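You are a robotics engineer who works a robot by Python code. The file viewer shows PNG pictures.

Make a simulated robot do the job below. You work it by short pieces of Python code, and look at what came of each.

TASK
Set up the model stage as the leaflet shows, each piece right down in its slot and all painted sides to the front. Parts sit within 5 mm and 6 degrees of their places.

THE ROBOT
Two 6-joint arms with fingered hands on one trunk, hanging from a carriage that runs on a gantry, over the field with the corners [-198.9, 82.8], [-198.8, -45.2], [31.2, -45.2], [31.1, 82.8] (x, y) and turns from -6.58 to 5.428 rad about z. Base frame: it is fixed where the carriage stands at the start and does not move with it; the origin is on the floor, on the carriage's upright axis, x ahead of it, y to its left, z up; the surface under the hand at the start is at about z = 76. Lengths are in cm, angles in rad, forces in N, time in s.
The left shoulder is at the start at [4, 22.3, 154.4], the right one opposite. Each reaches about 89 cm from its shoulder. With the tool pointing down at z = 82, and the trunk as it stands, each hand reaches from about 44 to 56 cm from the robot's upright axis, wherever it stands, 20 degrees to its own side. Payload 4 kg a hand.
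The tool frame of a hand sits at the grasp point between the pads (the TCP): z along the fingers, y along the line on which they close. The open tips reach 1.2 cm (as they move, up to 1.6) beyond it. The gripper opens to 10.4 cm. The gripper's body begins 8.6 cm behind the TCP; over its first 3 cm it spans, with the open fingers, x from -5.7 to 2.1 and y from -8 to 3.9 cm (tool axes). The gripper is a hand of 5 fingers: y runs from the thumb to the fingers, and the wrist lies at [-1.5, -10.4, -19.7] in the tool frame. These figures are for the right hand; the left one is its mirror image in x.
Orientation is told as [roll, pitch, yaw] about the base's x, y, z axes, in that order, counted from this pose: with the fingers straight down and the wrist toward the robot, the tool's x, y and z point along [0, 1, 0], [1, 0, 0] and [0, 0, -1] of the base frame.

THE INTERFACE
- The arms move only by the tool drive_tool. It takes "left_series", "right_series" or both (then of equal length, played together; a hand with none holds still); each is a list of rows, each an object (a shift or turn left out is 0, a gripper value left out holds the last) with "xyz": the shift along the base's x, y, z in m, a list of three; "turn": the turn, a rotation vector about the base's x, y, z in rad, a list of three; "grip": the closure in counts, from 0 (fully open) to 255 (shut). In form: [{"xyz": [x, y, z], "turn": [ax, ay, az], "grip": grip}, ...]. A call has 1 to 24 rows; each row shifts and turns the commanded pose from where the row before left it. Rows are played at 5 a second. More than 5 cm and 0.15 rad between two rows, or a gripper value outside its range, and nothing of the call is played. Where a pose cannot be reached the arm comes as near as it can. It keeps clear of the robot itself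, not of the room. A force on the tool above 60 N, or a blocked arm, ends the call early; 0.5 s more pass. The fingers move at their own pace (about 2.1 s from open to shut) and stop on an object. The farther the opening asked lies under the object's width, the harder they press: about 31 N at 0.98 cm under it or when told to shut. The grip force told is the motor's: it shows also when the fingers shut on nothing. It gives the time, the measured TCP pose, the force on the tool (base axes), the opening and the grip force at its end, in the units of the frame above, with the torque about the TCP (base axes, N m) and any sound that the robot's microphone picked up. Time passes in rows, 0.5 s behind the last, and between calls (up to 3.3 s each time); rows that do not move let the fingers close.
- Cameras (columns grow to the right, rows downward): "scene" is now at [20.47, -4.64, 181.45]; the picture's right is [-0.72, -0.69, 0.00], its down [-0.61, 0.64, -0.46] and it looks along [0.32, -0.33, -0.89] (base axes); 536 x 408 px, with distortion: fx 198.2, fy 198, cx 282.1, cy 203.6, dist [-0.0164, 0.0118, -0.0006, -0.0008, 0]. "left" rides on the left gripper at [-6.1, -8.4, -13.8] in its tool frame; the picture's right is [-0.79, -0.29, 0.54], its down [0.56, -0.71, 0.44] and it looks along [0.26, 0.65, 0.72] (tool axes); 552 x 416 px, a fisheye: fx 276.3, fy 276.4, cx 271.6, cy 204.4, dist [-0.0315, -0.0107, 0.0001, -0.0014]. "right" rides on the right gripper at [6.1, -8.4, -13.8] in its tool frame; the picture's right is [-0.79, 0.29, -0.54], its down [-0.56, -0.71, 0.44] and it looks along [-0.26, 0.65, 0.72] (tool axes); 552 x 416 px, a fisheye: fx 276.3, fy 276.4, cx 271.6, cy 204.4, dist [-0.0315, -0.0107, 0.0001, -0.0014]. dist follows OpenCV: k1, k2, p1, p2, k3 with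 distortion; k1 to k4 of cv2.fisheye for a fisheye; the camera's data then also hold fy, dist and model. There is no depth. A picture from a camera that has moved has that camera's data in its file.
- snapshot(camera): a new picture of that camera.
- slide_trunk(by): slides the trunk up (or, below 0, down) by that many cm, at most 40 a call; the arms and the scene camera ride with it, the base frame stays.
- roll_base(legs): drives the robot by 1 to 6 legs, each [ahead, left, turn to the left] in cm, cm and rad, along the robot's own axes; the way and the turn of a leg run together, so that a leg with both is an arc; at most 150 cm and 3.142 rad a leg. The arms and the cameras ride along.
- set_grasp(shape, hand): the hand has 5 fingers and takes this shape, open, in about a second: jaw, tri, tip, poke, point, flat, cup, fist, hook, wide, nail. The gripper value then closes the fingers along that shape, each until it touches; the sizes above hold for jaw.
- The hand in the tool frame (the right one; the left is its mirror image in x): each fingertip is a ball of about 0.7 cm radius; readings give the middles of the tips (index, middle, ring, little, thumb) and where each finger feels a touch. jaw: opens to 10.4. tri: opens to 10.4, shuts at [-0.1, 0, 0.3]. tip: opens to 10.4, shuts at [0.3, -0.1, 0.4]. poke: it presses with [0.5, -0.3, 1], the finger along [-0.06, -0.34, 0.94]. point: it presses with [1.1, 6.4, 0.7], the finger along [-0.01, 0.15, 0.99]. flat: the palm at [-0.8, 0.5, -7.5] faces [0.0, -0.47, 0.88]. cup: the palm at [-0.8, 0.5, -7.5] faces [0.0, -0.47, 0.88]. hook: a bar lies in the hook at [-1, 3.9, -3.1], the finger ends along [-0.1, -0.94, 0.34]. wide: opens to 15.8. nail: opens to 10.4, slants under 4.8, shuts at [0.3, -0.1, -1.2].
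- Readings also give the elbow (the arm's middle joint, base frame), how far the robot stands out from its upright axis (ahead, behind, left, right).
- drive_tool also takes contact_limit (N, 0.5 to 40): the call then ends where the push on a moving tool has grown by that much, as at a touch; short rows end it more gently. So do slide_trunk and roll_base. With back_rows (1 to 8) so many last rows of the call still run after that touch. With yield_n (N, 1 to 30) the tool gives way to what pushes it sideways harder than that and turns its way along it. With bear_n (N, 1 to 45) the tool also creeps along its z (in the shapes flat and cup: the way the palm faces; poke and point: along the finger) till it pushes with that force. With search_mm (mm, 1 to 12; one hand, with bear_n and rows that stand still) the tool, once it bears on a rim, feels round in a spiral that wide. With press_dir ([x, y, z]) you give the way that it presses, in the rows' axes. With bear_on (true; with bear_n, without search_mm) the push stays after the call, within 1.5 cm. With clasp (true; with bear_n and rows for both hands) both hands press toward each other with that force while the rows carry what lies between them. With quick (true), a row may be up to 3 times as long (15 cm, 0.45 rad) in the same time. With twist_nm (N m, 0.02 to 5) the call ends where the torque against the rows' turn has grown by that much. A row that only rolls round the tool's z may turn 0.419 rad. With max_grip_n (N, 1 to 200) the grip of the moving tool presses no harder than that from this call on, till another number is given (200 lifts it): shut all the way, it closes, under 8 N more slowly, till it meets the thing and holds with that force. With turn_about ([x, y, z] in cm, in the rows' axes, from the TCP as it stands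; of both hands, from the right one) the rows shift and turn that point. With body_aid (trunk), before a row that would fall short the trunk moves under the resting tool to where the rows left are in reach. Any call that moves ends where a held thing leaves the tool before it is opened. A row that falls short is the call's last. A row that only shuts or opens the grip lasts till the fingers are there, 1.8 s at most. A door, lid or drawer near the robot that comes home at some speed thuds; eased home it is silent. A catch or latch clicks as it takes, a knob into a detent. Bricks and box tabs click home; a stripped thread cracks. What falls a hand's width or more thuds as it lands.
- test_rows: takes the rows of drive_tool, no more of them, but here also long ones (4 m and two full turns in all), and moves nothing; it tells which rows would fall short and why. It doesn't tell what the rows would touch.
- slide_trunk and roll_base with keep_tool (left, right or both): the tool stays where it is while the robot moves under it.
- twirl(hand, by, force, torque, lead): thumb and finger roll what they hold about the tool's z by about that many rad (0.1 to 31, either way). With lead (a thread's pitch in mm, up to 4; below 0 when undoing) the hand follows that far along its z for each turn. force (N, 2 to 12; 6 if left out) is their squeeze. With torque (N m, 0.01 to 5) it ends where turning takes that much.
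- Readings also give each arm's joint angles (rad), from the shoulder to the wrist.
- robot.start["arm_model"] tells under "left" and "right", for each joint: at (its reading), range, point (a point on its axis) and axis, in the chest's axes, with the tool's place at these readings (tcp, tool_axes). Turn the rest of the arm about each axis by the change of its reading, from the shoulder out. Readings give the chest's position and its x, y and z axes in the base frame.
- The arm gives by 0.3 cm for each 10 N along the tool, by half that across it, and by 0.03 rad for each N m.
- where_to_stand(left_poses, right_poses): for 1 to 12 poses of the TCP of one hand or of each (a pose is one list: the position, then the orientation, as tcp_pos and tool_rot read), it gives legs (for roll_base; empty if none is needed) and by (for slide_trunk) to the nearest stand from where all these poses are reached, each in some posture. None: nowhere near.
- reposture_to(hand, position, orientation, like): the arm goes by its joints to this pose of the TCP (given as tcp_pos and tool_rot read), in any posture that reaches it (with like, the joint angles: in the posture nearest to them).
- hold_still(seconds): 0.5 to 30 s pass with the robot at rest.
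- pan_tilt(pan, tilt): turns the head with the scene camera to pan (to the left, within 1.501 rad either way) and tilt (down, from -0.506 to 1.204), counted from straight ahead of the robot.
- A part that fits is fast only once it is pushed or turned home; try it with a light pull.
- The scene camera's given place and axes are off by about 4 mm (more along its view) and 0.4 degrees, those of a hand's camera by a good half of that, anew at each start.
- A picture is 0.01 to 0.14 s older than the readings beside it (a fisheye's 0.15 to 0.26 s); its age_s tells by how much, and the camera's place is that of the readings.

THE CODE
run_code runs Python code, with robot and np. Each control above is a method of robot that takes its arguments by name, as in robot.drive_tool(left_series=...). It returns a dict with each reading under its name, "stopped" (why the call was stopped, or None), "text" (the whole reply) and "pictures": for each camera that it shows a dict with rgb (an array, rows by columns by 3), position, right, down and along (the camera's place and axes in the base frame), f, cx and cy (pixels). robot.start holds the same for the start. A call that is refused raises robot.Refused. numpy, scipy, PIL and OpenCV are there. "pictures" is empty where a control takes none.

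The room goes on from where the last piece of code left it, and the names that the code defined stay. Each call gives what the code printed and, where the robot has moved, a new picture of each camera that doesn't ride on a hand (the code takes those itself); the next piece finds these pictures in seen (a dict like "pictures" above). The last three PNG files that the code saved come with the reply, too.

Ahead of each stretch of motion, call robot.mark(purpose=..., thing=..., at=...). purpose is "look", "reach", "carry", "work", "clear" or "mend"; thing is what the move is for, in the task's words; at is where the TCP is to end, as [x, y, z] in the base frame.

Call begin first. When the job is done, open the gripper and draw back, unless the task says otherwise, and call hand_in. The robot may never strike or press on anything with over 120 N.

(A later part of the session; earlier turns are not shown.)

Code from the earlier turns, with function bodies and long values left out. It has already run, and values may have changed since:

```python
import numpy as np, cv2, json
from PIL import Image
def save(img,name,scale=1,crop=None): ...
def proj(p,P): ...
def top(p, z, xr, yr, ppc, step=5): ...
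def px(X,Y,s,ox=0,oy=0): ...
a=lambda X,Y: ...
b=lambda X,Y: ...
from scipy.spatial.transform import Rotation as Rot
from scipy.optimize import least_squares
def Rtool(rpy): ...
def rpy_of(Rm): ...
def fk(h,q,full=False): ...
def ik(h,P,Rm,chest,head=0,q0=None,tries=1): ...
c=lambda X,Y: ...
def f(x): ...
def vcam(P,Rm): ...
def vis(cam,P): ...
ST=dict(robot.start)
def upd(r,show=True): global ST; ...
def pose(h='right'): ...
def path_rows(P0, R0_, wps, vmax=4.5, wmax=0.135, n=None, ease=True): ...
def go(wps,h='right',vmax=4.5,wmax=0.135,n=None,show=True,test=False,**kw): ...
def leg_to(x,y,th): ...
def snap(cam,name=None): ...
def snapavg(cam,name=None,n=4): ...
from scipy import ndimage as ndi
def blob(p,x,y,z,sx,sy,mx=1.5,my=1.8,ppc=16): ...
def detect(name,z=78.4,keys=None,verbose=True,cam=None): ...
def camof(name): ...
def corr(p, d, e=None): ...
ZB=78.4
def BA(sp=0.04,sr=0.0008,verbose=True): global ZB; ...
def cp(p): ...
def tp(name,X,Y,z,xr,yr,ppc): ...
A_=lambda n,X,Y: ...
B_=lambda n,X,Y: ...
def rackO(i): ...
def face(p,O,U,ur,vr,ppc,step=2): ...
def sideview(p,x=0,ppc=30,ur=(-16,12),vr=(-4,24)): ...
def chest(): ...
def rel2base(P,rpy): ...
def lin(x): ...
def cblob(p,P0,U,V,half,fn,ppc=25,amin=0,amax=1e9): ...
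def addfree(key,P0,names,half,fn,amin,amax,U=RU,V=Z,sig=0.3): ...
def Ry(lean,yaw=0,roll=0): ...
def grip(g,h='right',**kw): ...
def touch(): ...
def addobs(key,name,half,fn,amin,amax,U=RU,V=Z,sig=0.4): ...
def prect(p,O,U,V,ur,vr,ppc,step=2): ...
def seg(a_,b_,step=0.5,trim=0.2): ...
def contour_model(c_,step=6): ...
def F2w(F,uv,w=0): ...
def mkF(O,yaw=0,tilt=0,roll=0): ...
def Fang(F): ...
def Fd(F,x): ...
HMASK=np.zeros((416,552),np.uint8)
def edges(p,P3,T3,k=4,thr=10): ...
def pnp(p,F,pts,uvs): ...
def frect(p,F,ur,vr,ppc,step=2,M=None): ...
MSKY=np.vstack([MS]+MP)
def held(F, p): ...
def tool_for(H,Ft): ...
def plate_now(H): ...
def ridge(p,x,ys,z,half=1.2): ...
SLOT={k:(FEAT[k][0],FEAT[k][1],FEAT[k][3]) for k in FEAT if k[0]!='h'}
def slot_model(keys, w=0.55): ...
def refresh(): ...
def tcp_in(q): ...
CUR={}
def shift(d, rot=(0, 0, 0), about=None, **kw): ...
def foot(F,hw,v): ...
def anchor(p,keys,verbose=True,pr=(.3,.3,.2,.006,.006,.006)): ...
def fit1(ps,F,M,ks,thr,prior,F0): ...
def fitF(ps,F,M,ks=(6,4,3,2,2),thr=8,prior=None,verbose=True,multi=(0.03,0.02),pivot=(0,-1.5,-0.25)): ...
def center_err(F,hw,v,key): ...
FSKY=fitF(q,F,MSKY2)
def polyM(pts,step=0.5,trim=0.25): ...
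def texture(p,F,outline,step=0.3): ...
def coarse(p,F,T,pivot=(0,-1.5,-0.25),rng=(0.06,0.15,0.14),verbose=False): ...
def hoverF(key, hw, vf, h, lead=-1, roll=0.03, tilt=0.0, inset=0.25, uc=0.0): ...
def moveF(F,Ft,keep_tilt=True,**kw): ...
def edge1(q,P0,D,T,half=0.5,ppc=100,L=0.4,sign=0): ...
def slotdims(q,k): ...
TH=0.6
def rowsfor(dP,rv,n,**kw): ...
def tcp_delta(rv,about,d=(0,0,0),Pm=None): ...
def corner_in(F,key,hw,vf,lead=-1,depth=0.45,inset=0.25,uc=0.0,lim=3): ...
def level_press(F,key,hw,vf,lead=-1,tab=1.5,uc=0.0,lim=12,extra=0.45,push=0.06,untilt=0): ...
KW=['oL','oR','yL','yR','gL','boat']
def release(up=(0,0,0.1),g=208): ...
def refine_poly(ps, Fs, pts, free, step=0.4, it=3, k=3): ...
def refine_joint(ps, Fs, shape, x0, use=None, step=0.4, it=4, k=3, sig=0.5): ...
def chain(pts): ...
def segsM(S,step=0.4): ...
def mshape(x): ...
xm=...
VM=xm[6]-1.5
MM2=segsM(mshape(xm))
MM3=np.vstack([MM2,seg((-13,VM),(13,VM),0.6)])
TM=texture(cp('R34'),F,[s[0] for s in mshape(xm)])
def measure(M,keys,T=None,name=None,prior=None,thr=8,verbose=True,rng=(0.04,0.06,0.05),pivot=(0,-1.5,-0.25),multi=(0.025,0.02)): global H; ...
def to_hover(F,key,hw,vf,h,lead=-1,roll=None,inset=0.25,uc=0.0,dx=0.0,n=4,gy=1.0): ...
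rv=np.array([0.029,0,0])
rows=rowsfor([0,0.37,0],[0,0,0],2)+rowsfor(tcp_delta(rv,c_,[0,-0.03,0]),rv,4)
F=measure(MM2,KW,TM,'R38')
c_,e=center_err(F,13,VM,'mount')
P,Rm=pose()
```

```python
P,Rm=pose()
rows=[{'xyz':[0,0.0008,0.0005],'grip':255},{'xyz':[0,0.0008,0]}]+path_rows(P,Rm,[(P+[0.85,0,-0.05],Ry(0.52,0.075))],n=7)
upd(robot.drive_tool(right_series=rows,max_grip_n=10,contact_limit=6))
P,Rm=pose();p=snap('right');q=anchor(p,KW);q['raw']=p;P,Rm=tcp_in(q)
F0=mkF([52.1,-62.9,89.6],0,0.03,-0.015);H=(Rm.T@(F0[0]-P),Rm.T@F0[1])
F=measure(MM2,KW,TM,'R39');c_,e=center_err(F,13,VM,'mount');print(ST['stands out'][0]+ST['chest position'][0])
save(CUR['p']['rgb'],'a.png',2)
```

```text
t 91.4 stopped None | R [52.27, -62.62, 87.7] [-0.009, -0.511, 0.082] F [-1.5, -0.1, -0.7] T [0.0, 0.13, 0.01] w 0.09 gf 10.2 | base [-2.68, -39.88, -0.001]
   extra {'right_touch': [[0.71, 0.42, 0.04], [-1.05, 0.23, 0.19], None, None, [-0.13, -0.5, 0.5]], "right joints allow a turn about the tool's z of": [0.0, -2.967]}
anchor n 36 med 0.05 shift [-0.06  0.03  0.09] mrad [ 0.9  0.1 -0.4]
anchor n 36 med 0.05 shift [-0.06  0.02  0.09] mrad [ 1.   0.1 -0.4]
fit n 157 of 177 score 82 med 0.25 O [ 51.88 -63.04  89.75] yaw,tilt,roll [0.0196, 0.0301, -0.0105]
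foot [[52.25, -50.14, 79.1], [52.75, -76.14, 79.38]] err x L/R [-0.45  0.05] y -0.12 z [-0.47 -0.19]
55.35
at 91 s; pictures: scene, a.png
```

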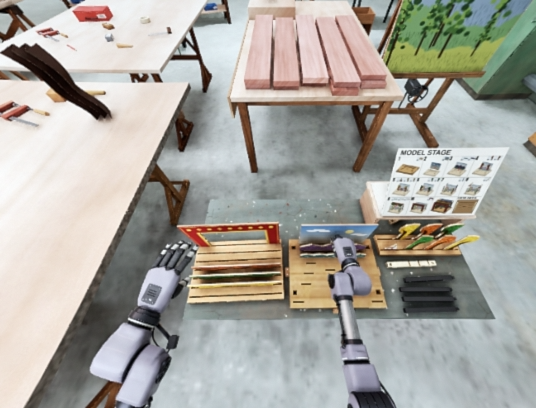

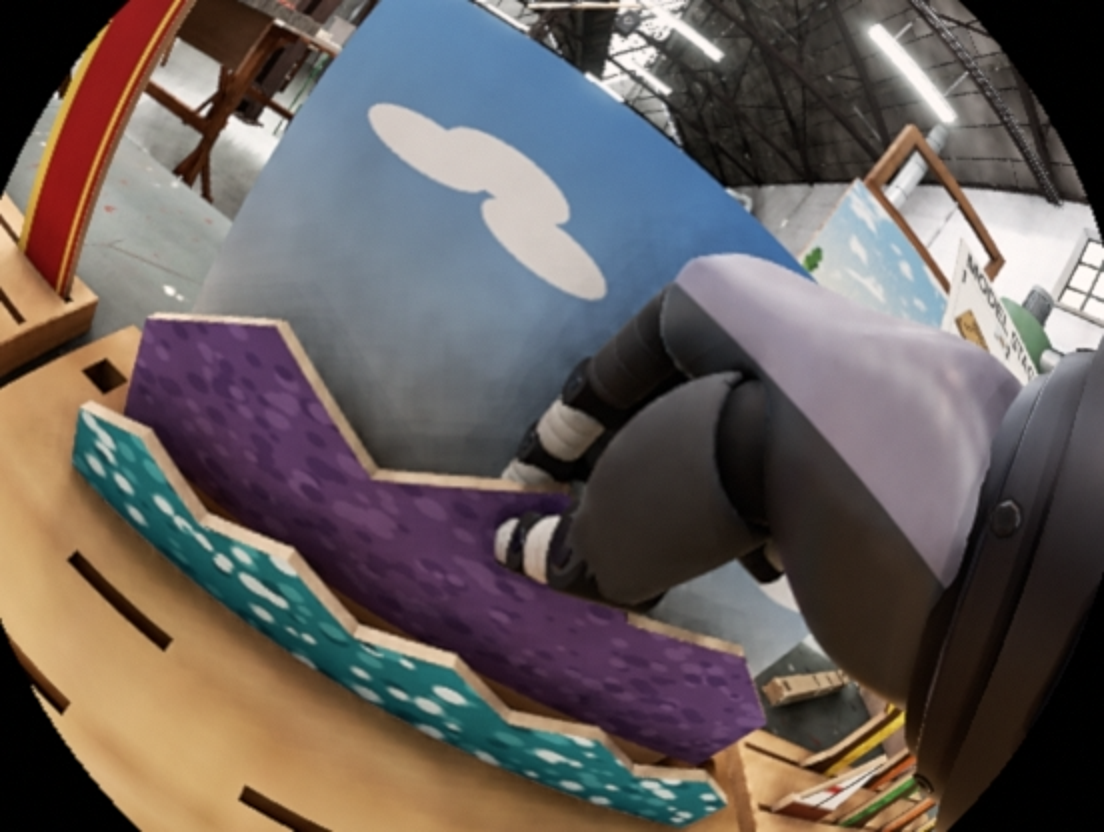

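```python
MMtop=segsM(mshape(xm)[:8]);MMtop=MMtop[MMtop[:,1]>-7.5]
F=measure(MMtop,KW+['hBL'],TM,'R39');c_,e=center_err(F,13,VM,'mount')
Image.fromarray(frect(CUR['q'],F,(-17,17),(-13,2),36,1,M=MM3)).save('b.png')
```

```text
anchor n 50 med 0.1 shift [0.02 0.08 0.13] mrad [-2.1  4.8 -1.4]
fit n 79 of 96 score 49 med 0.19 O [ 52.05 -62.98  89.63] yaw,tilt,roll [0.0143, 0.0118, -0.0093]
foot [[52.3, -50.07, 78.98], [52.66, -76.07, 79.23]] err x L/R [-0.4  -0.04] y -0.05 z [-0.59 -0.34]
at 91 s; pictures: b.png
```

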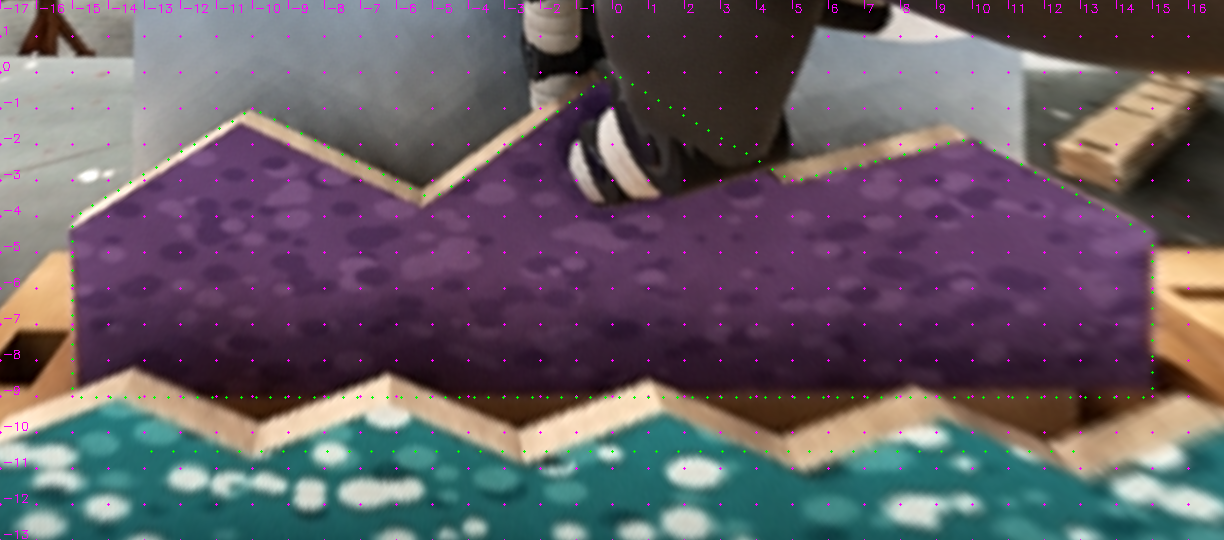

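```python
CLS=None
def edges(p,P3,T3,k=4,thr=10,cls=None):
    uv=proj(p,P3);t=proj(p,P3+0.05*T3)-uv;t/=np.linalg.norm(t,axis=1)[:,None];n=np.c_[-t[:,1],t[:,0]]
    s=np.arange(-k-2,k+2.01,0.25);img=p['rgb'].astype(np.float32);H_,W=img.shape[:2]
    prof=0
    for o in(-1,0,1):
        g=(uv[:,None]+s[None,:,None]*n[:,None]+o*t[:,None]).astype(np.float32)
        prof=prof+cv2.remap(img,g[...,0].copy(),g[...,1].copy(),cv2.INTER_CUBIC)/3
    gm=np.linalg.norm(ndi.gaussian_filter1d(prof,2,axis=1,order=1,mode='nearest'),axis=2)*4
    pk=np.zeros(gm.shape,bool);pk[:,1:-1]=(gm[:,1:-1]>=gm[:,:-2])&(gm[:,1:-1]>gm[:,2:]);pk[:,:8]=False;pk[:,-8:]=False
    if cls is not None:
        c_=cls(prof);pk&=(np.roll(c_,7,1)|np.roll(c_,-7,1))&~(np.roll(c_,5,1)&np.roll(c_,-5,1))
    mx=(gm*pk).max(1,keepdims=True);pk&=gm>np.maximum(thr,0.35*mx)
    j=np.argmin(np.where(pk,abs(s)[None],1e9),1);ok=pk.any(1);j=np.clip(j,1,len(s)-2);i=np.arange(len(uv))
    den=gm[i,j-1]-2*gm[i,j]+gm[i,j+1];off=s[j]+0.25*0.5*(gm[i,j-1]-gm[i,j+1])/np.where(abs(den)>1e-6,den,-1)
    x=uv[:,0].round().astype(int);y=uv[:,1].round().astype(int);ins=(x>=3)&(x<W-3)&(y>=3)&(y<H_-3);ok&=ins
    if p.get('cam','right')=='right' and p['model']=='fisheye': ok[ins]&=HMASK[y[ins],x[ins]]==0
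    return uv+np.where(ok,off,0)[:,None]*n,n,ok
def fit1(ps,F,M,ks,thr,prior,F0):
    for i,k in enumerate(ks):
        T3=M[:,2:3]*F[1][:,0]+M[:,3:4]*F[1][:,1]
        E=[edges(p,F2w(F,M),T3,k,thr,CLS) for p in ps]
        if sum(e[2].sum() for e in E)<8: return F,0,9,0
        def f(x):
            G_=Fd(F,x);r=[((proj(p,F2w(G_,M[ok]))-e[ok])*n[ok]).sum(1)/0.3 for p,(e,n,ok) in zip(ps,E) if ok.any()]
            if prior is not None:
                pv=F0[2] if len(F0)>2 else np.zeros(3)
                r.append(np.r_[(G_[0]+G_[1]@pv)-(F0[0]+F0[1]@pv),Rot.from_matrix(G_[1]@F0[1].T).as_rotvec()]/prior)
            return np.concatenate(r)
        r=least_squares(f,np.zeros(6),loss='soft_l1' if k>2.5 else 'cauchy',x_scale=[1,1,1,.05,.05,.05],max_nfev=15);F=Fd(F,r.x)
    res=abs(r.fun[:-6] if prior is not None else r.fun)*0.3
    return F,np.exp(-(res/0.4)**2).sum(),np.median(res),len(res)
purple=lambda c_:(c_[...,2]>1.25*c_[...,1])&(c_[...,0]>1.2*c_[...,1])
CLS=purple
F=measure(MM2,KW+['hBL'],TM,'R39');c_,e=center_err(F,13,VM,'mount')
Image.fromarray(frect(CUR['q'],F,(-17,17),(-13,2),36,1,M=MM3)).save('b.png')
```

```text
anchor n 50 med 0.09 shift [0.02 0.09 0.14] mrad [-2.2  4.9 -1.5]
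fit n 135 of 177 score 103 med 0.13 O [ 51.9  -62.61  89.48] yaw,tilt,roll [-0.0006, 0.0528, -0.0357]
foot [[52.8, -49.99, 78.52], [52.73, -75.97, 79.46]] err x L/R [0.1  0.03] y 0.04 z [-1.05 -0.11]
at 91 s; pictures: b.png
```

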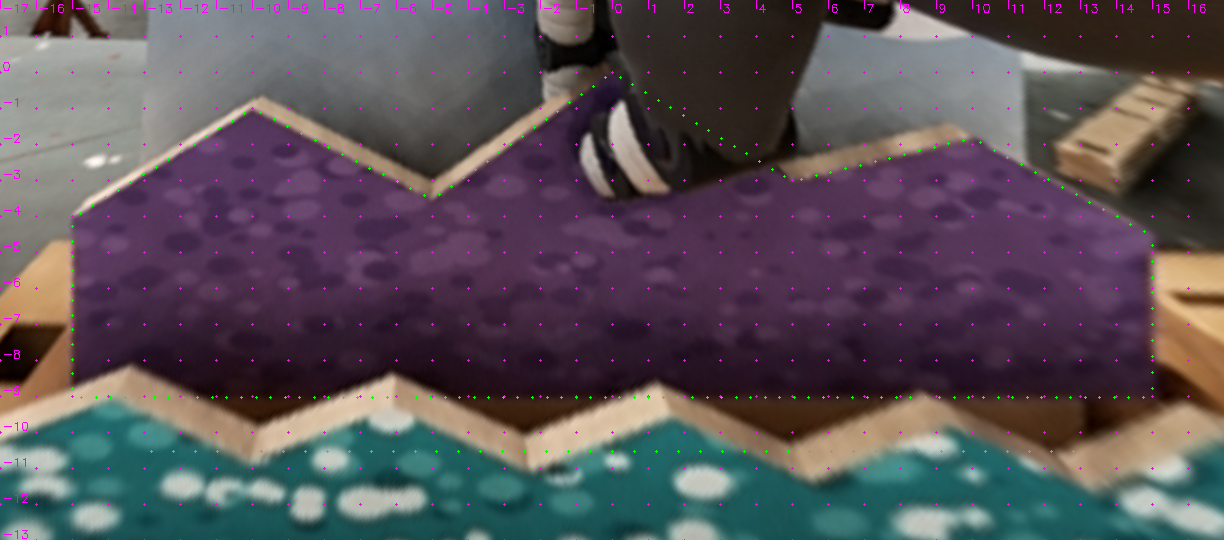

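```python
P,Rm=pose()
rows=path_rows(P,Rm,[(P+[0.3,-0.1,-0.3],Ry(0.56,0.075)),(P+[0.45,-0.3,-1.4],Ry(0.56,0.075))],n=9,ease=False)
upd(robot.drive_tool(right_series=rows,contact_limit=9))
F=measure(MMtop,KW+['hBL'],TM,'R40');c_,e=center_err(F,13,VM,'mount');print(ST['stands out'][0]+ST['chest position'][0])
Image.fromarray(frect(CUR['q'],F,(-17,17),(-13,2),36,1,M=MM3)).save('b.png')
```

```text
t 93.5 stopped None | R [52.86, -62.89, 86.77] [0.005, -0.565, 0.07] F [-2.6, 0.7, 5.2] T [-0.02, 0.22, -0.06] w 0.3 gf 10.4 | base [-2.68, -39.88, -0.001]
   extra {'right_touch': [[0.62, 0.88, -0.35], [-1.01, 0.46, 0.21], None, None, [0.0, -0.47, 0.51]], "right joints allow a turn about the tool's z of": [0.0, 0.0]}
anchor n 46 med 0.16 shift [-0.03  0.2   0.29] mrad [-1.9  3.9 -2.3]
fit n 80 of 96 score 70 med 0.1 O [ 52.47 -62.93  88.66] yaw,tilt,roll [-0.002, -0.0026, -0.0048]
foot [[52.77, -49.97, 78.05], [52.72, -75.97, 78.2]] err x L/R [0.07 0.02] y 0.05 z [-1.52 -1.37]
55.78
at 93 s; pictures: scene, b.png
```

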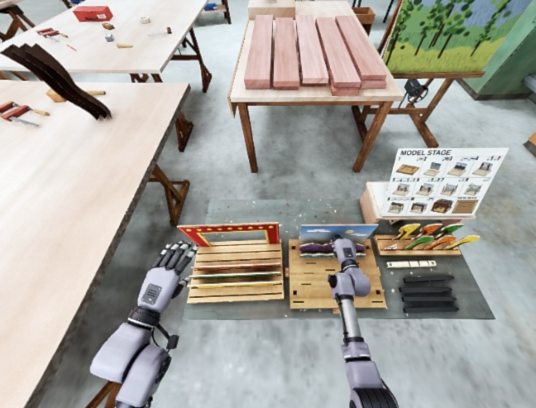

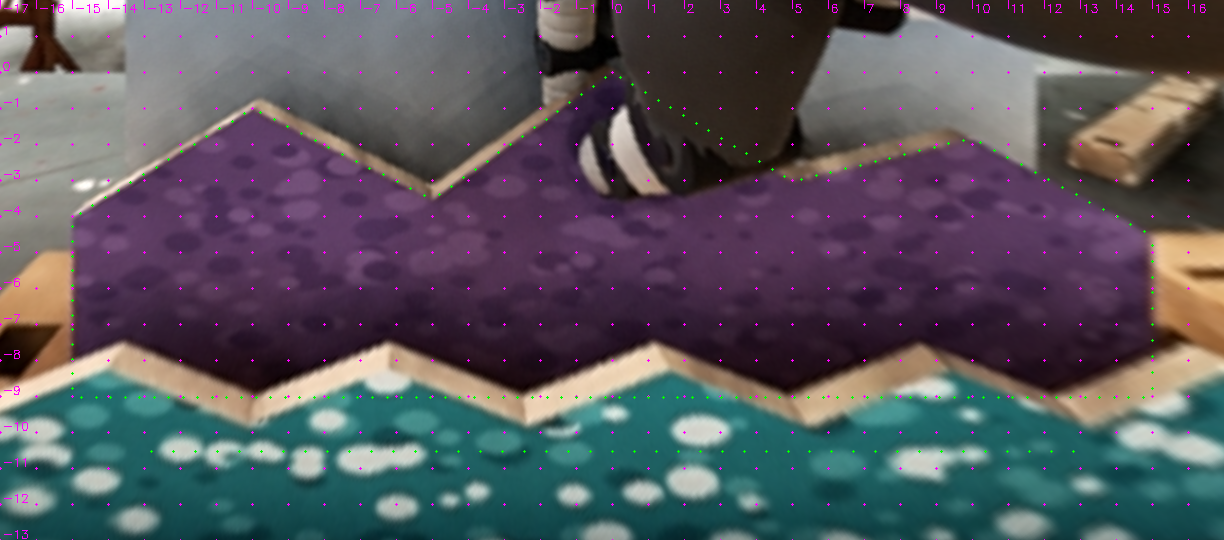

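```python
print(ST['right_joint angles'])
robot.mark(purpose='clear',thing='mountains',at=[46,-66,100])
upd(robot.drive_tool(right_series=[{'xyz':[-0.0035,0,0.003]},{'xyz':[-0.001,0,0],'grip':222},{},{}]))
P,Rm=pose()
go([(P+[-0.1,0,2.8],),(P+[-2.5,-1,7],Ry(0.4,0.06)),([44,-68,101],Ry(0.2,0.06),208)],vmax=3)
p=snap('right','R41');q=anchor(p,KW+['gR','hBL']);save(p['rgb'],'a.png',2)
CLS=purple;fitF(q,F,MMtop,multi=None);CLS=None
fitF(q,FSKY,MSKY,multi=None)
```

```text
[0.003, -0.052, 0.0, 1.367, 0.311, -0.171, -0.377]
t 95.5 stopped None | R [52.48, -62.97, 86.64] [0.003, -0.565, 0.072] F [0.9, 0.3, 0.8] T [0.0, 0.02, 0.02] w 1.29 gf 0.1 | base [-2.68, -39.88, -0.001]
   extra {'left_mean force': [-0.22, 0.26, -0.09], 'right_mean force': [-0.22, -0.16, -0.09], "right joints allow a turn about the tool's z of": [0.0, 0.0]}
t 97.4 stopped None | R [44.02, -67.85, 101.01] [0.005, -0.209, 0.056] F [-1.0, 0.0, 0.5] T [-0.03, -0.02, -0.04] w 1.64 gf 0.0 | base [-2.68, -39.88, -0.001]
   extra {"right joints allow a turn about the tool's z of": [0.698, -1.92]}
anchor n 179 med 0.08 shift [ 0.3   0.15 -0.16] mrad [ 3.4  2.7 -2.7]
fit n 83 of 96 score 68 med 0.12 O [ 52.42 -62.97  88.53] yaw,tilt,roll [-0.0018, 0.0014, -0.0007]
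fit n 173 of 282 score 127 med 0.16 O [ 56.06 -62.97  99.41] yaw,tilt,roll [0.0002, -0.0131, -0.0005]
at 97 s; pictures: scene, a.png
```

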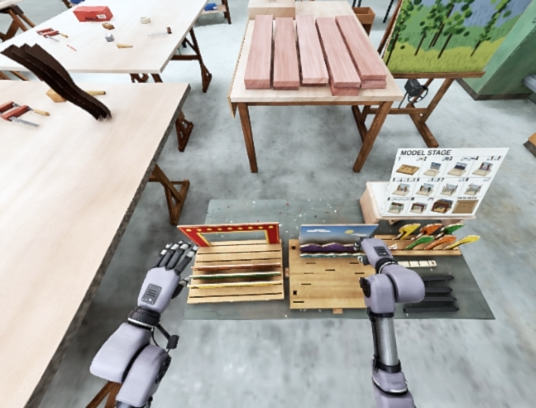

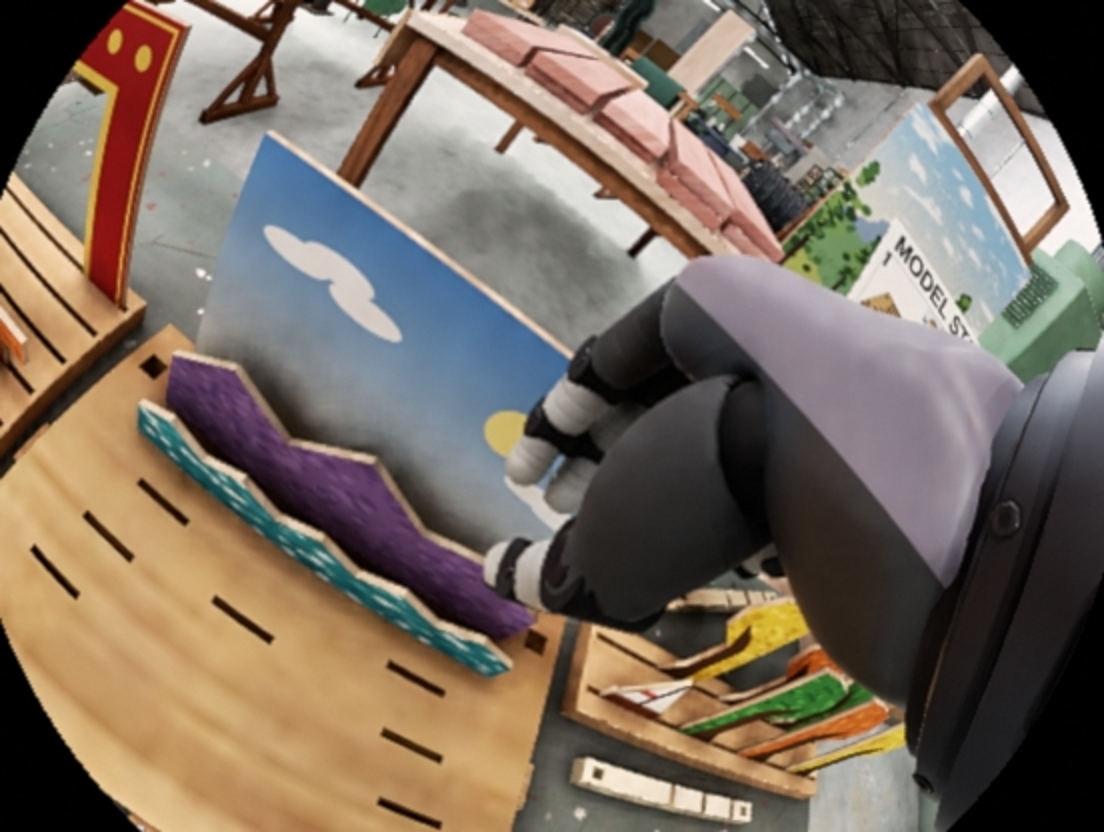

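```python
ims=[top(cp(n),78.35,(48,64),(-128,-84),30,2) for n in ('R2','R3','R4')]
Image.fromarray(np.vstack(ims)).save('a.png')
```

```text
at 97 s; pictures: a.png
```

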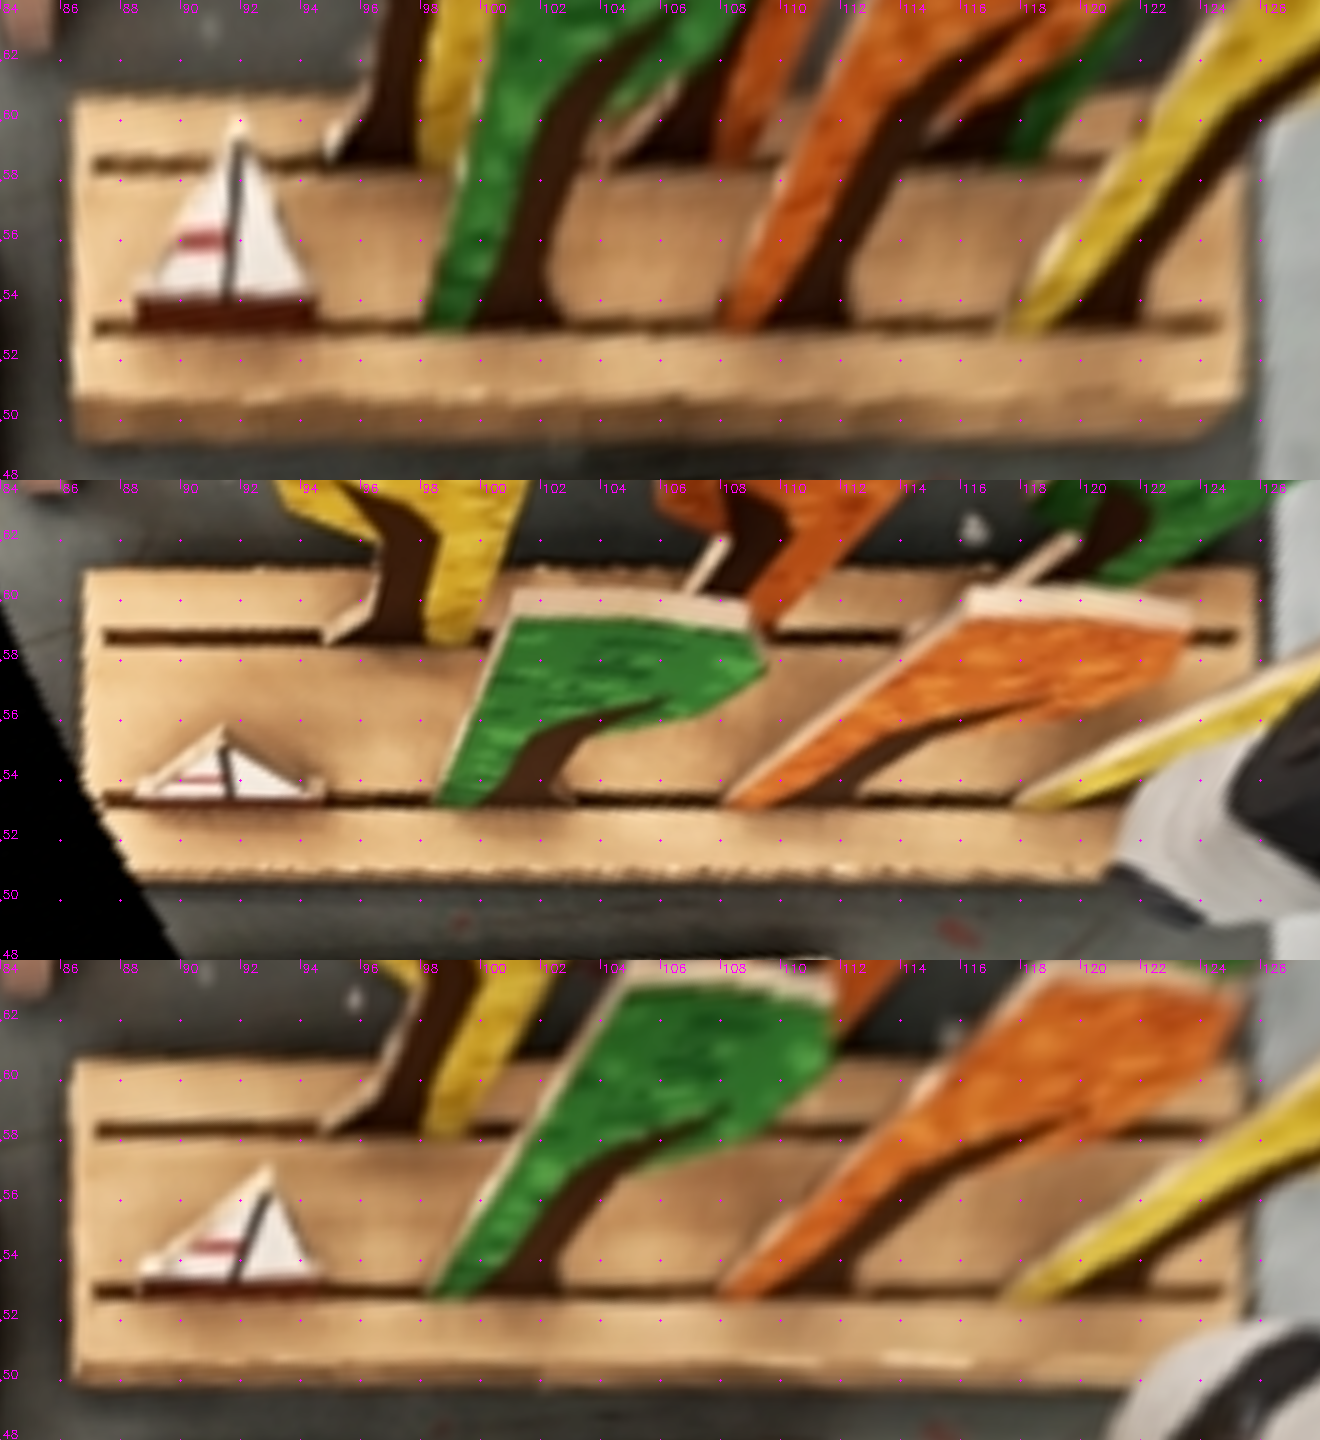

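```python
U0=np.array([0,-1,0.])
Image.fromarray(np.vstack([face(cp(n),[52.8,0,0],U0,(86,130),(77,99),30,2) for n in ('R2','R4')])).save('a.png')
Image.fromarray(np.vstack([face(cp(n),[x,0,0],U0,(86,130),(77,99),30,2) for n,x in (('R3',53.0),('R3',58.4))])).save('b.png')
```

```text
at 97 s; pictures: a.png, b.png
```

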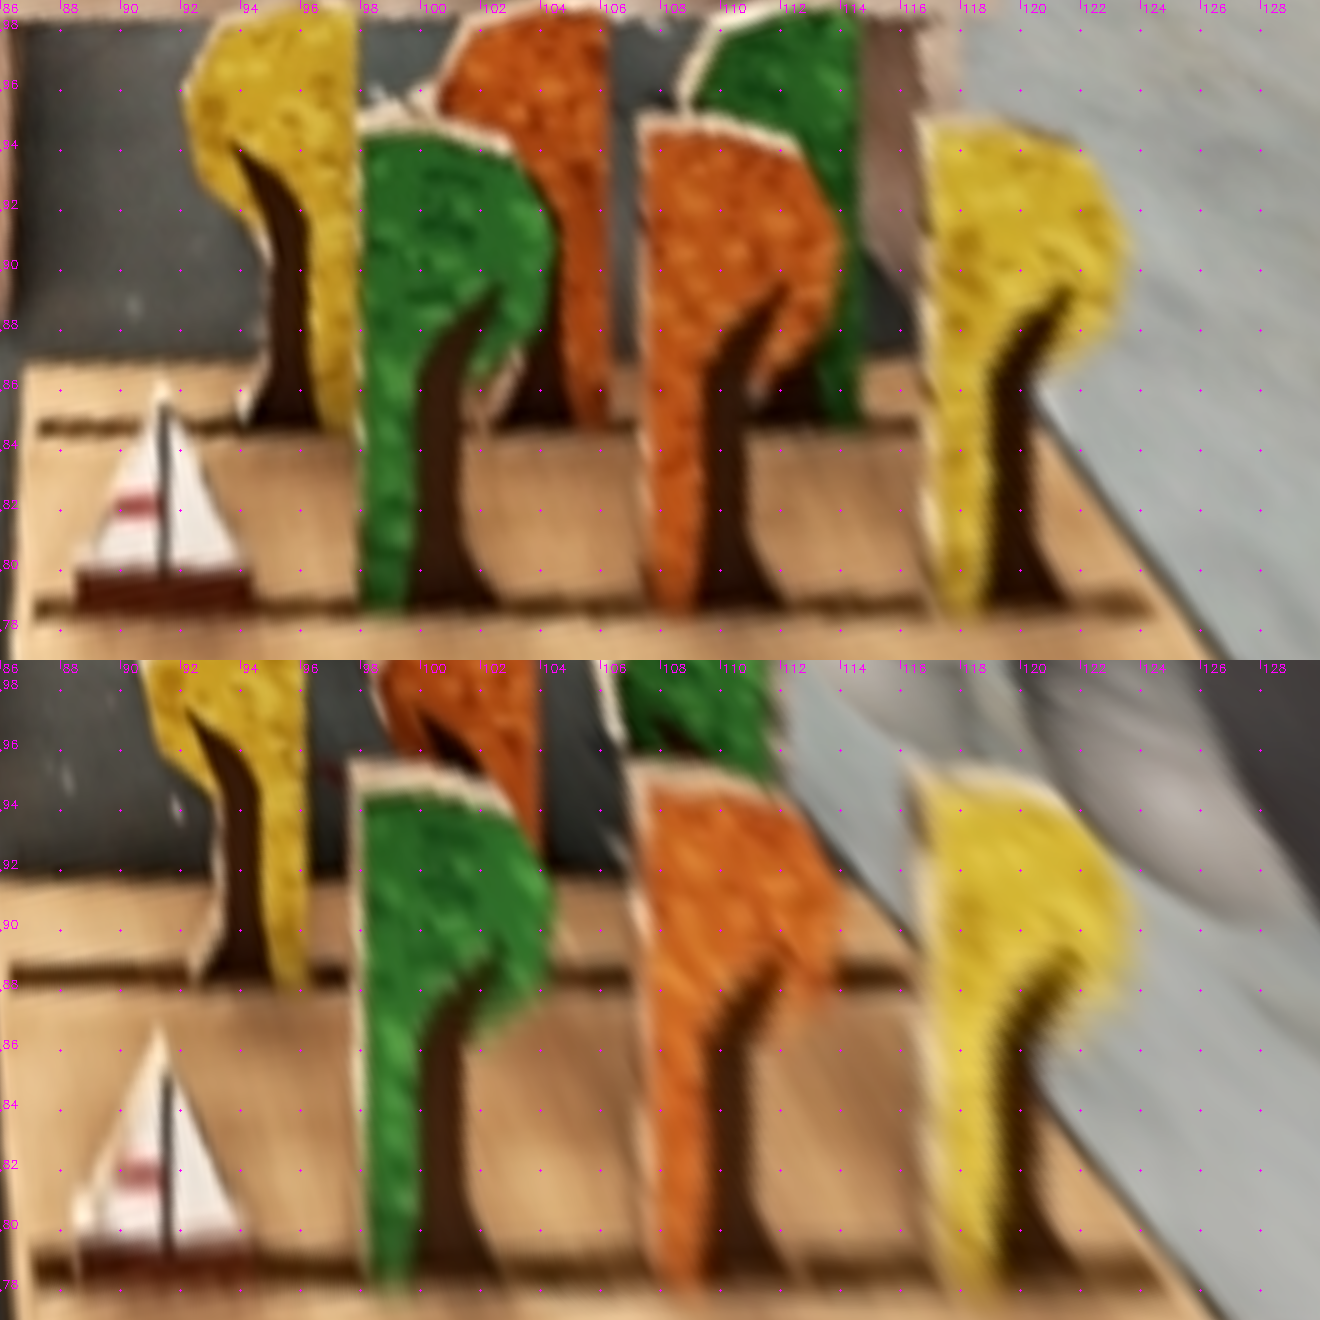

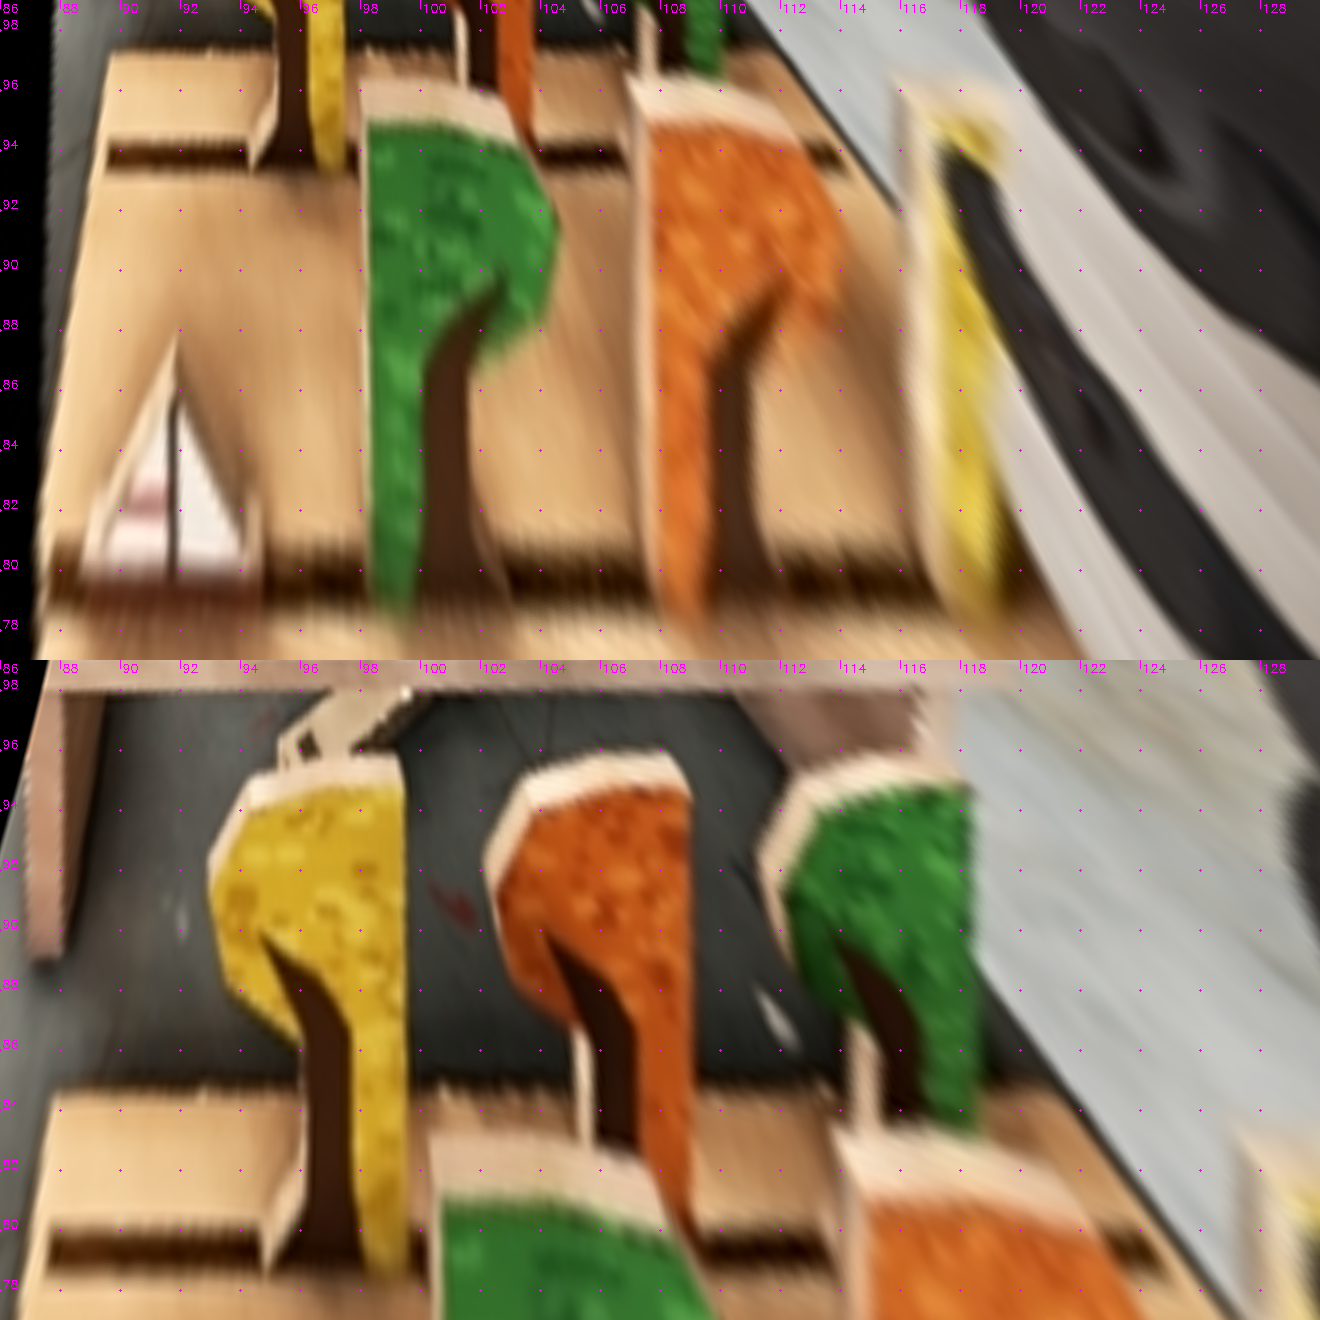

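```python
def quality(P,Rm,st,h='right',q0=None):
    q,e,m=ik(h,P,Rm,st[:3],st[3],q0=q0 if q0 is not None else [0.1,0.1,0,1.4,0.1,-0.7,0])
    return (min(m/0.2,(q[3]-0.3)/0.45,abs(q[5])/0.3) if e<0.05 else -e),q
RW=Ry(0.157,0.07)
tg={'oL pick':[53.1,-110.1,93],'oR pick':[58.5,-106.4,93],'yL pick':[53.1,-119.6,93],'yR pick':[58.5,-96.9,93],'gL pick':[53.1,-100.6,93],'gR pick':[58.5,-115.8,93],'boat pick':[53.1,-91.5,83],
'oL':[46.3,-53,94],'oR':[46.3,-73,94],'yL':[41.8,-51.6,94],'yR':[41.8,-74.4,94],'gL':[37.3,-50.2,94],'gR':[37.3,-75.9,94],'boat':[43.3,-61.5,84]}
for x in (-4,2):
  print('x',x,'headings',[0.3,0.15,0,-0.15,-0.3,-0.45,-0.6])
  for k,P in tg.items():
    print('  ',k,[round(float(min(quality(np.array(P)+[0,0,dz],RW,[x,-44,143.4,hd])[0] for dz in(0,8))),1) for hd in(0.3,0.15,0,-0.15,-0.3,-0.45,-0.6)])
```

```text
x -4 headings [0.3, 0.15, 0, -0.15, -0.3, -0.45, -0.6]
   oL pick [-0.4, -1.0, -2.1, -3.8, -5.8, -8.2, -10.9]
   oR pick [-0.7, -1.6, -3.0, -5.0, -7.2, -9.8, -12.5]
   yL pick [-7.2, -6.9, -7.9, -9.4, -11.3, -13.6, -16.2]
   yR pick [1.5, 1.6, 1.1, -0.5, -2.9, -5.5, -8.3]
   gL pick [0.3, 1.9, 1.5, 1.0, -1.0, -3.5, -6.2]
   gR pick [-6.4, -7.1, -8.3, -10.1, -12.2, -14.7, -17.4]
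   boat pick [1.1, 1.6, 1.2, 0.3, -2.2, -4.6, -7.3]
   oL [0.5, -1.7, -5.2, -8.9, -12.6, -16.4, -20.3]
   oR [1.8, 2.0, 2.5, 1.5, 0.5, -1.3, -5.5]
   yL [-1.4, -4.4, -7.5, -10.8, -14.2, -17.6, -21.1]
   yR [1.5, 1.5, 1.9, 1.8, 0.8, -0.3, -4.2]
   gL [-4.3, -6.9, -9.7, -12.5, -15.5, -18.5, -21.6]
   gR [-1.8, 1.2, 1.3, 1.8, 1.2, 0.2, -2.7]
   boat [2.0, 1.3, 0.6, -0.5, -3.9, -7.4, -11.0]
x 2 headings [0.3, 0.15, 0, -0.15, -0.3, -0.45, -0.6]
   oL pick [-0.4, 1.2, 0.9, -0.7, -2.5, -4.7, -7.2]
   oR pick [-0.3, 1.2, 0.6, -1.4, -3.5, -5.9, -8.6]
   yL pick [-4.6, -4.5, -5.2, -6.5, -8.2, -10.4, -12.8]
   yR pick [-0.7, 2.0, 1.9, 1.5, 0.9, -1.4, -4.1]
   gL pick [-3.9, 0.7, 2.2, 1.9, 1.4, 0.5, -2.3]
   gR pick [-4.8, -4.2, -5.2, -6.8, -8.7, -11.0, -13.6]
   boat pick [0.7, 1.4, 1.9, 1.5, 1.0, -0.8, -3.3]
   oL [-1.1, -3.9, -6.9, -10.0, -13.2, -16.6, -20.0]
   oR [1.3, 1.3, 1.7, 1.5, 0.5, -1.4, -5.2]
   yL [-4.0, -6.4, -9.0, -11.7, -14.5, -17.4, -20.3]
   yR [-1.1, 0.9, 1.1, 1.5, 0.9, -0.2, -3.6]
   gL [-6.7, -8.7, -10.8, -13.1, -15.5, -17.9, -20.4]
   gR [-2.7, 0.9, 0.7, 1.0, 1.5, 0.4, -1.8]
   boat [1.8, 1.0, 0.3, -1.5, -4.4, -7.4, -10.5]
at 97 s; pictures: none, as the robot has not moved
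```

```python
xs=[-8,-4,0,4,8,12,16,20]
for hd in (0.0,0.15):
  print('heading',hd,'x',xs)
  for k,P in tg.items():
    y=-44.5 if 'pick' in k or P[1]<-70 else P[1]+20
    print('  ',k,y,[round(float(min(quality(np.array(P)+[0,0,dz],RW,[x,y,143.4,hd])[0] for dz in(0,8))),1) for x in xs])
```

```text
heading 0.0 x [-8, -4, 0, 4, 8, 12, 16, 20]
   oL pick -44.5 [-4.0, -1.8, 0.5, 1.3, 1.8, 1.0, -0.6, -2.8]
   oR pick -44.5 [-5.2, -2.8, -0.5, 1.2, 1.7, 1.9, 0.8, -0.8]
   yL pick -44.5 [-9.6, -7.6, -5.7, -4.1, -2.6, -1.4, -0.3, 0.7]
   yR pick -44.5 [-0.8, 1.2, 1.8, 2.2, 2.3, 2.0, 1.1, -1.4]
   gL pick -44.5 [0.9, 1.6, 2.0, 2.2, 1.6, 0.2, -2.5, -5.2]
   gR pick -44.5 [-10.3, -8.0, -5.9, -4.0, -2.2, -0.6, 0.9, 1.3]
   boat pick -44.5 [-0.2, 1.2, 1.7, 1.8, 1.7, 1.5, 1.3, 1.0]
   oL -33 [0.9, 0.8, 0.6, 0.3, 0.1, -0.5, -1.0, -2.1]
   oR -44.5 [2.4, 2.4, 1.9, 1.4, 0.9, 0.5, 0.2, -0.5]
   yL -31.6 [0.7, 0.5, 0.3, 0.0, -0.5, -1.0, -2.3, -3.7]
   yR -44.5 [2.5, 1.9, 1.3, 0.9, 0.5, 0.2, 0.0, -0.1]
   gL -30.200000000000003 [0.5, 0.3, 0.0, -0.6, -1.1, -2.5, -3.8, -4.7]
   gR -44.5 [1.8, 1.3, 0.9, 0.5, 0.3, 0.2, -0.3, -2.6]
   boat -41.5 [1.1, 1.0, 0.9, 0.7, 0.6, 0.5, 0.4, 0.3]
heading 0.15 x [-8, -4, 0, 4, 8, 12, 16, 20]
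   oL pick -44.5 [-2.7, -0.7, 1.1, 1.2, -0.4, -2.6, -4.3, -5.6]
   oR pick -44.5 [-3.6, -1.3, 0.9, 1.5, 0.8, -0.8, -3.2, -5.3]
   yL pick -44.5 [-8.4, -6.6, -4.9, -3.5, -3.5, -1.1, -0.3, -0.3]
   yR pick -44.5 [0.9, 1.6, 2.1, 1.7, 0.7, -1.9, -4.6, -7.2]
   gL pick -44.5 [1.4, 1.9, 1.3, 0.3, -2.8, -5.5, -7.9, -9.2]
   gR pick -44.5 [-8.9, -6.7, -4.8, -3.0, -1.4, -2.0, 0.9, -0.9]
   boat pick -44.5 [1.1, 1.6, 1.5, 1.3, 1.1, 0.8, -0.7, 0.0]
   oL -33 [2.0, 1.8, 1.5, 1.0, 0.6, 0.2, -0.8, -2.4]
   oR -44.5 [2.6, 2.0, 1.5, 1.1, 0.7, 0.4, 0.2, 0.2]
   yL -31.6 [1.8, 1.5, 1.0, 0.5, 0.2, -1.0, -2.5, -3.5]
   yR -44.5 [2.0, 1.5, 1.1, 0.7, 0.5, 0.5, -0.7, -2.6]
   gL -30.200000000000003 [1.4, 0.9, 0.5, 0.1, -1.2, -2.7, -3.6, -4.4]
   gR -44.5 [1.5, 1.1, 0.9, 0.7, -0.6, -1.9, -3.8, -6.1]
   boat -41.5 [1.9, 1.8, 1.6, 1.4, 1.3, 1.0, 0.8, 0.6]
at 97 s; pictures: none, as the robot has not moved
```

```python
xs=[-12,-8,-4,0,4,8,12,16]
for cz in (137,132):
  print('chest',cz,'x',xs)
  for k,P in tg.items():
    y=-44.5 if 'pick' in k or P[1]<-70 else P[1]+24
    print('  ',k,y,[round(float(min(quality(np.array(P)+[0,0,dz],RW,[x,y,cz,0])[0] for dz in(0,8))),1) for x in xs])
```

```text
chest 137 x [-12, -8, -4, 0, 4, 8, 12, 16]
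   oL pick -44.5 [-4.0, -1.6, 0.8, 1.5, 1.9, 1.1, -2.0, -4.6]
   oR pick -44.5 [-5.4, -2.8, -0.4, 1.3, 1.8, 2.2, 0.9, -2.2]
   yL pick -44.5 [-9.5, -7.3, -5.3, -3.5, -1.8, -0.3, 1.0, 0.2]
   yR pick -44.5 [-1.1, 1.1, 1.8, 2.2, 2.6, 2.5, -0.2, -3.2]
   gL pick -44.5 [0.9, 1.6, 2.1, 2.5, 2.1, -1.6, -3.8, -6.8]
   gR pick -44.5 [-10.4, -8.0, -5.8, -3.6, -1.6, 0.5, 1.3, 1.7]
   boat pick -44.5 [0.7, 1.5, 2.0, 2.3, 2.2, 2.0, 1.8, 1.1]
   oL -29 [1.6, 1.6, 1.5, 1.3, 0.7, 0.1, -2.1, -4.9]
   oR -44.5 [2.4, 2.4, 1.9, 1.2, 0.7, 0.1, -2.1, -0.9]
   yL -27.6 [1.6, 1.5, 1.2, 0.6, 0.1, -2.5, -5.2, -7.5]
   yR -44.5 [2.5, 1.8, 1.2, 0.6, 0.1, -2.1, -0.5, -2.2]
   gL -26.200000000000003 [1.5, 1.1, 0.6, 0.0, -2.8, -5.5, -7.7, -7.1]
   gR -44.5 [1.8, 1.1, 0.6, 0.1, 0.2, -1.0, -2.4, -4.3]
   boat -37.5 [1.7, 1.6, 1.6, 1.5, 1.4, 1.0, 0.7, 0.4]
chest 132 x [-12, -8, -4, 0, 4, 8, 12, 16]
   oL pick -44.5 [-2.5, -0.1, 1.3, 1.9, 2.3, -1.7, -4.4, -6.9]
   oR pick -44.5 [-4.0, -1.4, 1.0, 1.7, 2.1, 2.4, -2.0, -4.8]
   yL pick -44.5 [-8.1, -5.9, -3.9, -2.0, -0.3, 1.1, 1.5, -1.8]
   yR pick -44.5 [0.6, 1.5, 2.1, 2.5, 2.9, 2.4, -2.6, -6.0]
   gL pick -44.5 [1.4, 2.0, 2.4, 2.8, -0.6, -4.0, -7.4, -10.7]
   gR pick -44.5 [-9.0, -6.6, -4.3, -2.2, -0.2, 1.3, 1.7, -0.9]
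   boat pick -44.5 [1.4, 1.9, 2.4, 2.7, 2.5, 2.2, 1.2, -2.3]
   oL -29 [1.6, 1.5, 1.4, 0.9, 0.3, -1.6, -4.7, -7.7]
   oR -44.5 [2.4, 2.2, 1.5, 0.8, 0.2, -2.2, -5.4, -4.6]
   yL -27.6 [1.5, 1.4, 0.8, 0.2, -2.0, -5.1, -8.1, -11.1]
   yR -44.5 [2.1, 1.4, 0.8, 0.1, -2.6, -2.9, -4.8, -6.3]
   gL -26.200000000000003 [1.4, 0.8, 0.1, -2.4, -5.5, -8.5, -11.5, -9.8]
   gR -44.5 [1.4, 0.7, 0.1, -0.8, -3.3, -5.1, -6.6, -8.3]
   boat -37.5 [1.6, 1.6, 1.5, 1.4, 0.8, 0.4, -0.4, -2.4]
at 97 s; pictures: none, as the robot has not moved
```

```python
robot.mark(purpose='reach',thing='left orange tree',at=[53.0,-110.0,93.0])
def trip(Pt,Rt,stand,via=None,g=None,vmax=4.5,show=True):
    # arm first, to the pose that the following roll carries to Pt (heading stays 0)
    c_,h=chest();d=np.array([stand[0]-c_[0],stand[1]-c_[1],0]);dR=Rot.from_euler('z',stand[2]-h).as_matrix()
    Pa=np.r_[c_[:2],0]+dR.T@(np.array(Pt,float)-np.r_[stand[:2],0]);Ra=dR.T@Rt
    wps=(via or [])+[(Pa,Ra,g)]
    r=go(wps,vmax=vmax,show=show)
    if r['stopped']: return r
    return roll_to(*stand,show=show)
def roll_to(x,y,th,show=True):
    c_,h=chest();o=ST['robot x, y, heading']
    return upd(robot.roll_base(legs=[leg_to(x+o[0]-c_[0],y+o[1]-c_[1],th+o[2]-h)]),show)
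trip([52.6,-110.0,99.5],RW,(7,-44.5,0),g=208)
p=snap('right','R42');save(p['rgb'],'a.png',2)
Image.fromarray(np.vstack([face(cp(p),[x,0,0],U0,(86,130),(77,99),30,2) for x in (52.8,58.2)])).save('b.png')
```

```text
t 99.8 stopped None | R [42.81, -105.69, 99.41] [0.001, -0.153, 0.073] F [-0.3, -0.6, 0.3] T [0.0, 0.01, 0.01] w 1.64 gf 0.1 | base [-2.68, -39.88, -0.001]
   extra {"right joints allow a turn about the tool's z of": [0.0, -0.698]}
t 101.2 stopped None | R [52.65, -110.0, 99.4] [0.0, -0.153, 0.073] F [0.1, -0.8, 0.0] T [0.01, 0.03, -0.01] w 1.64 gf 0.0 | base [7.26, -44.53, -0.001]
at 101 s; pictures: scene, a.png, b.png
```

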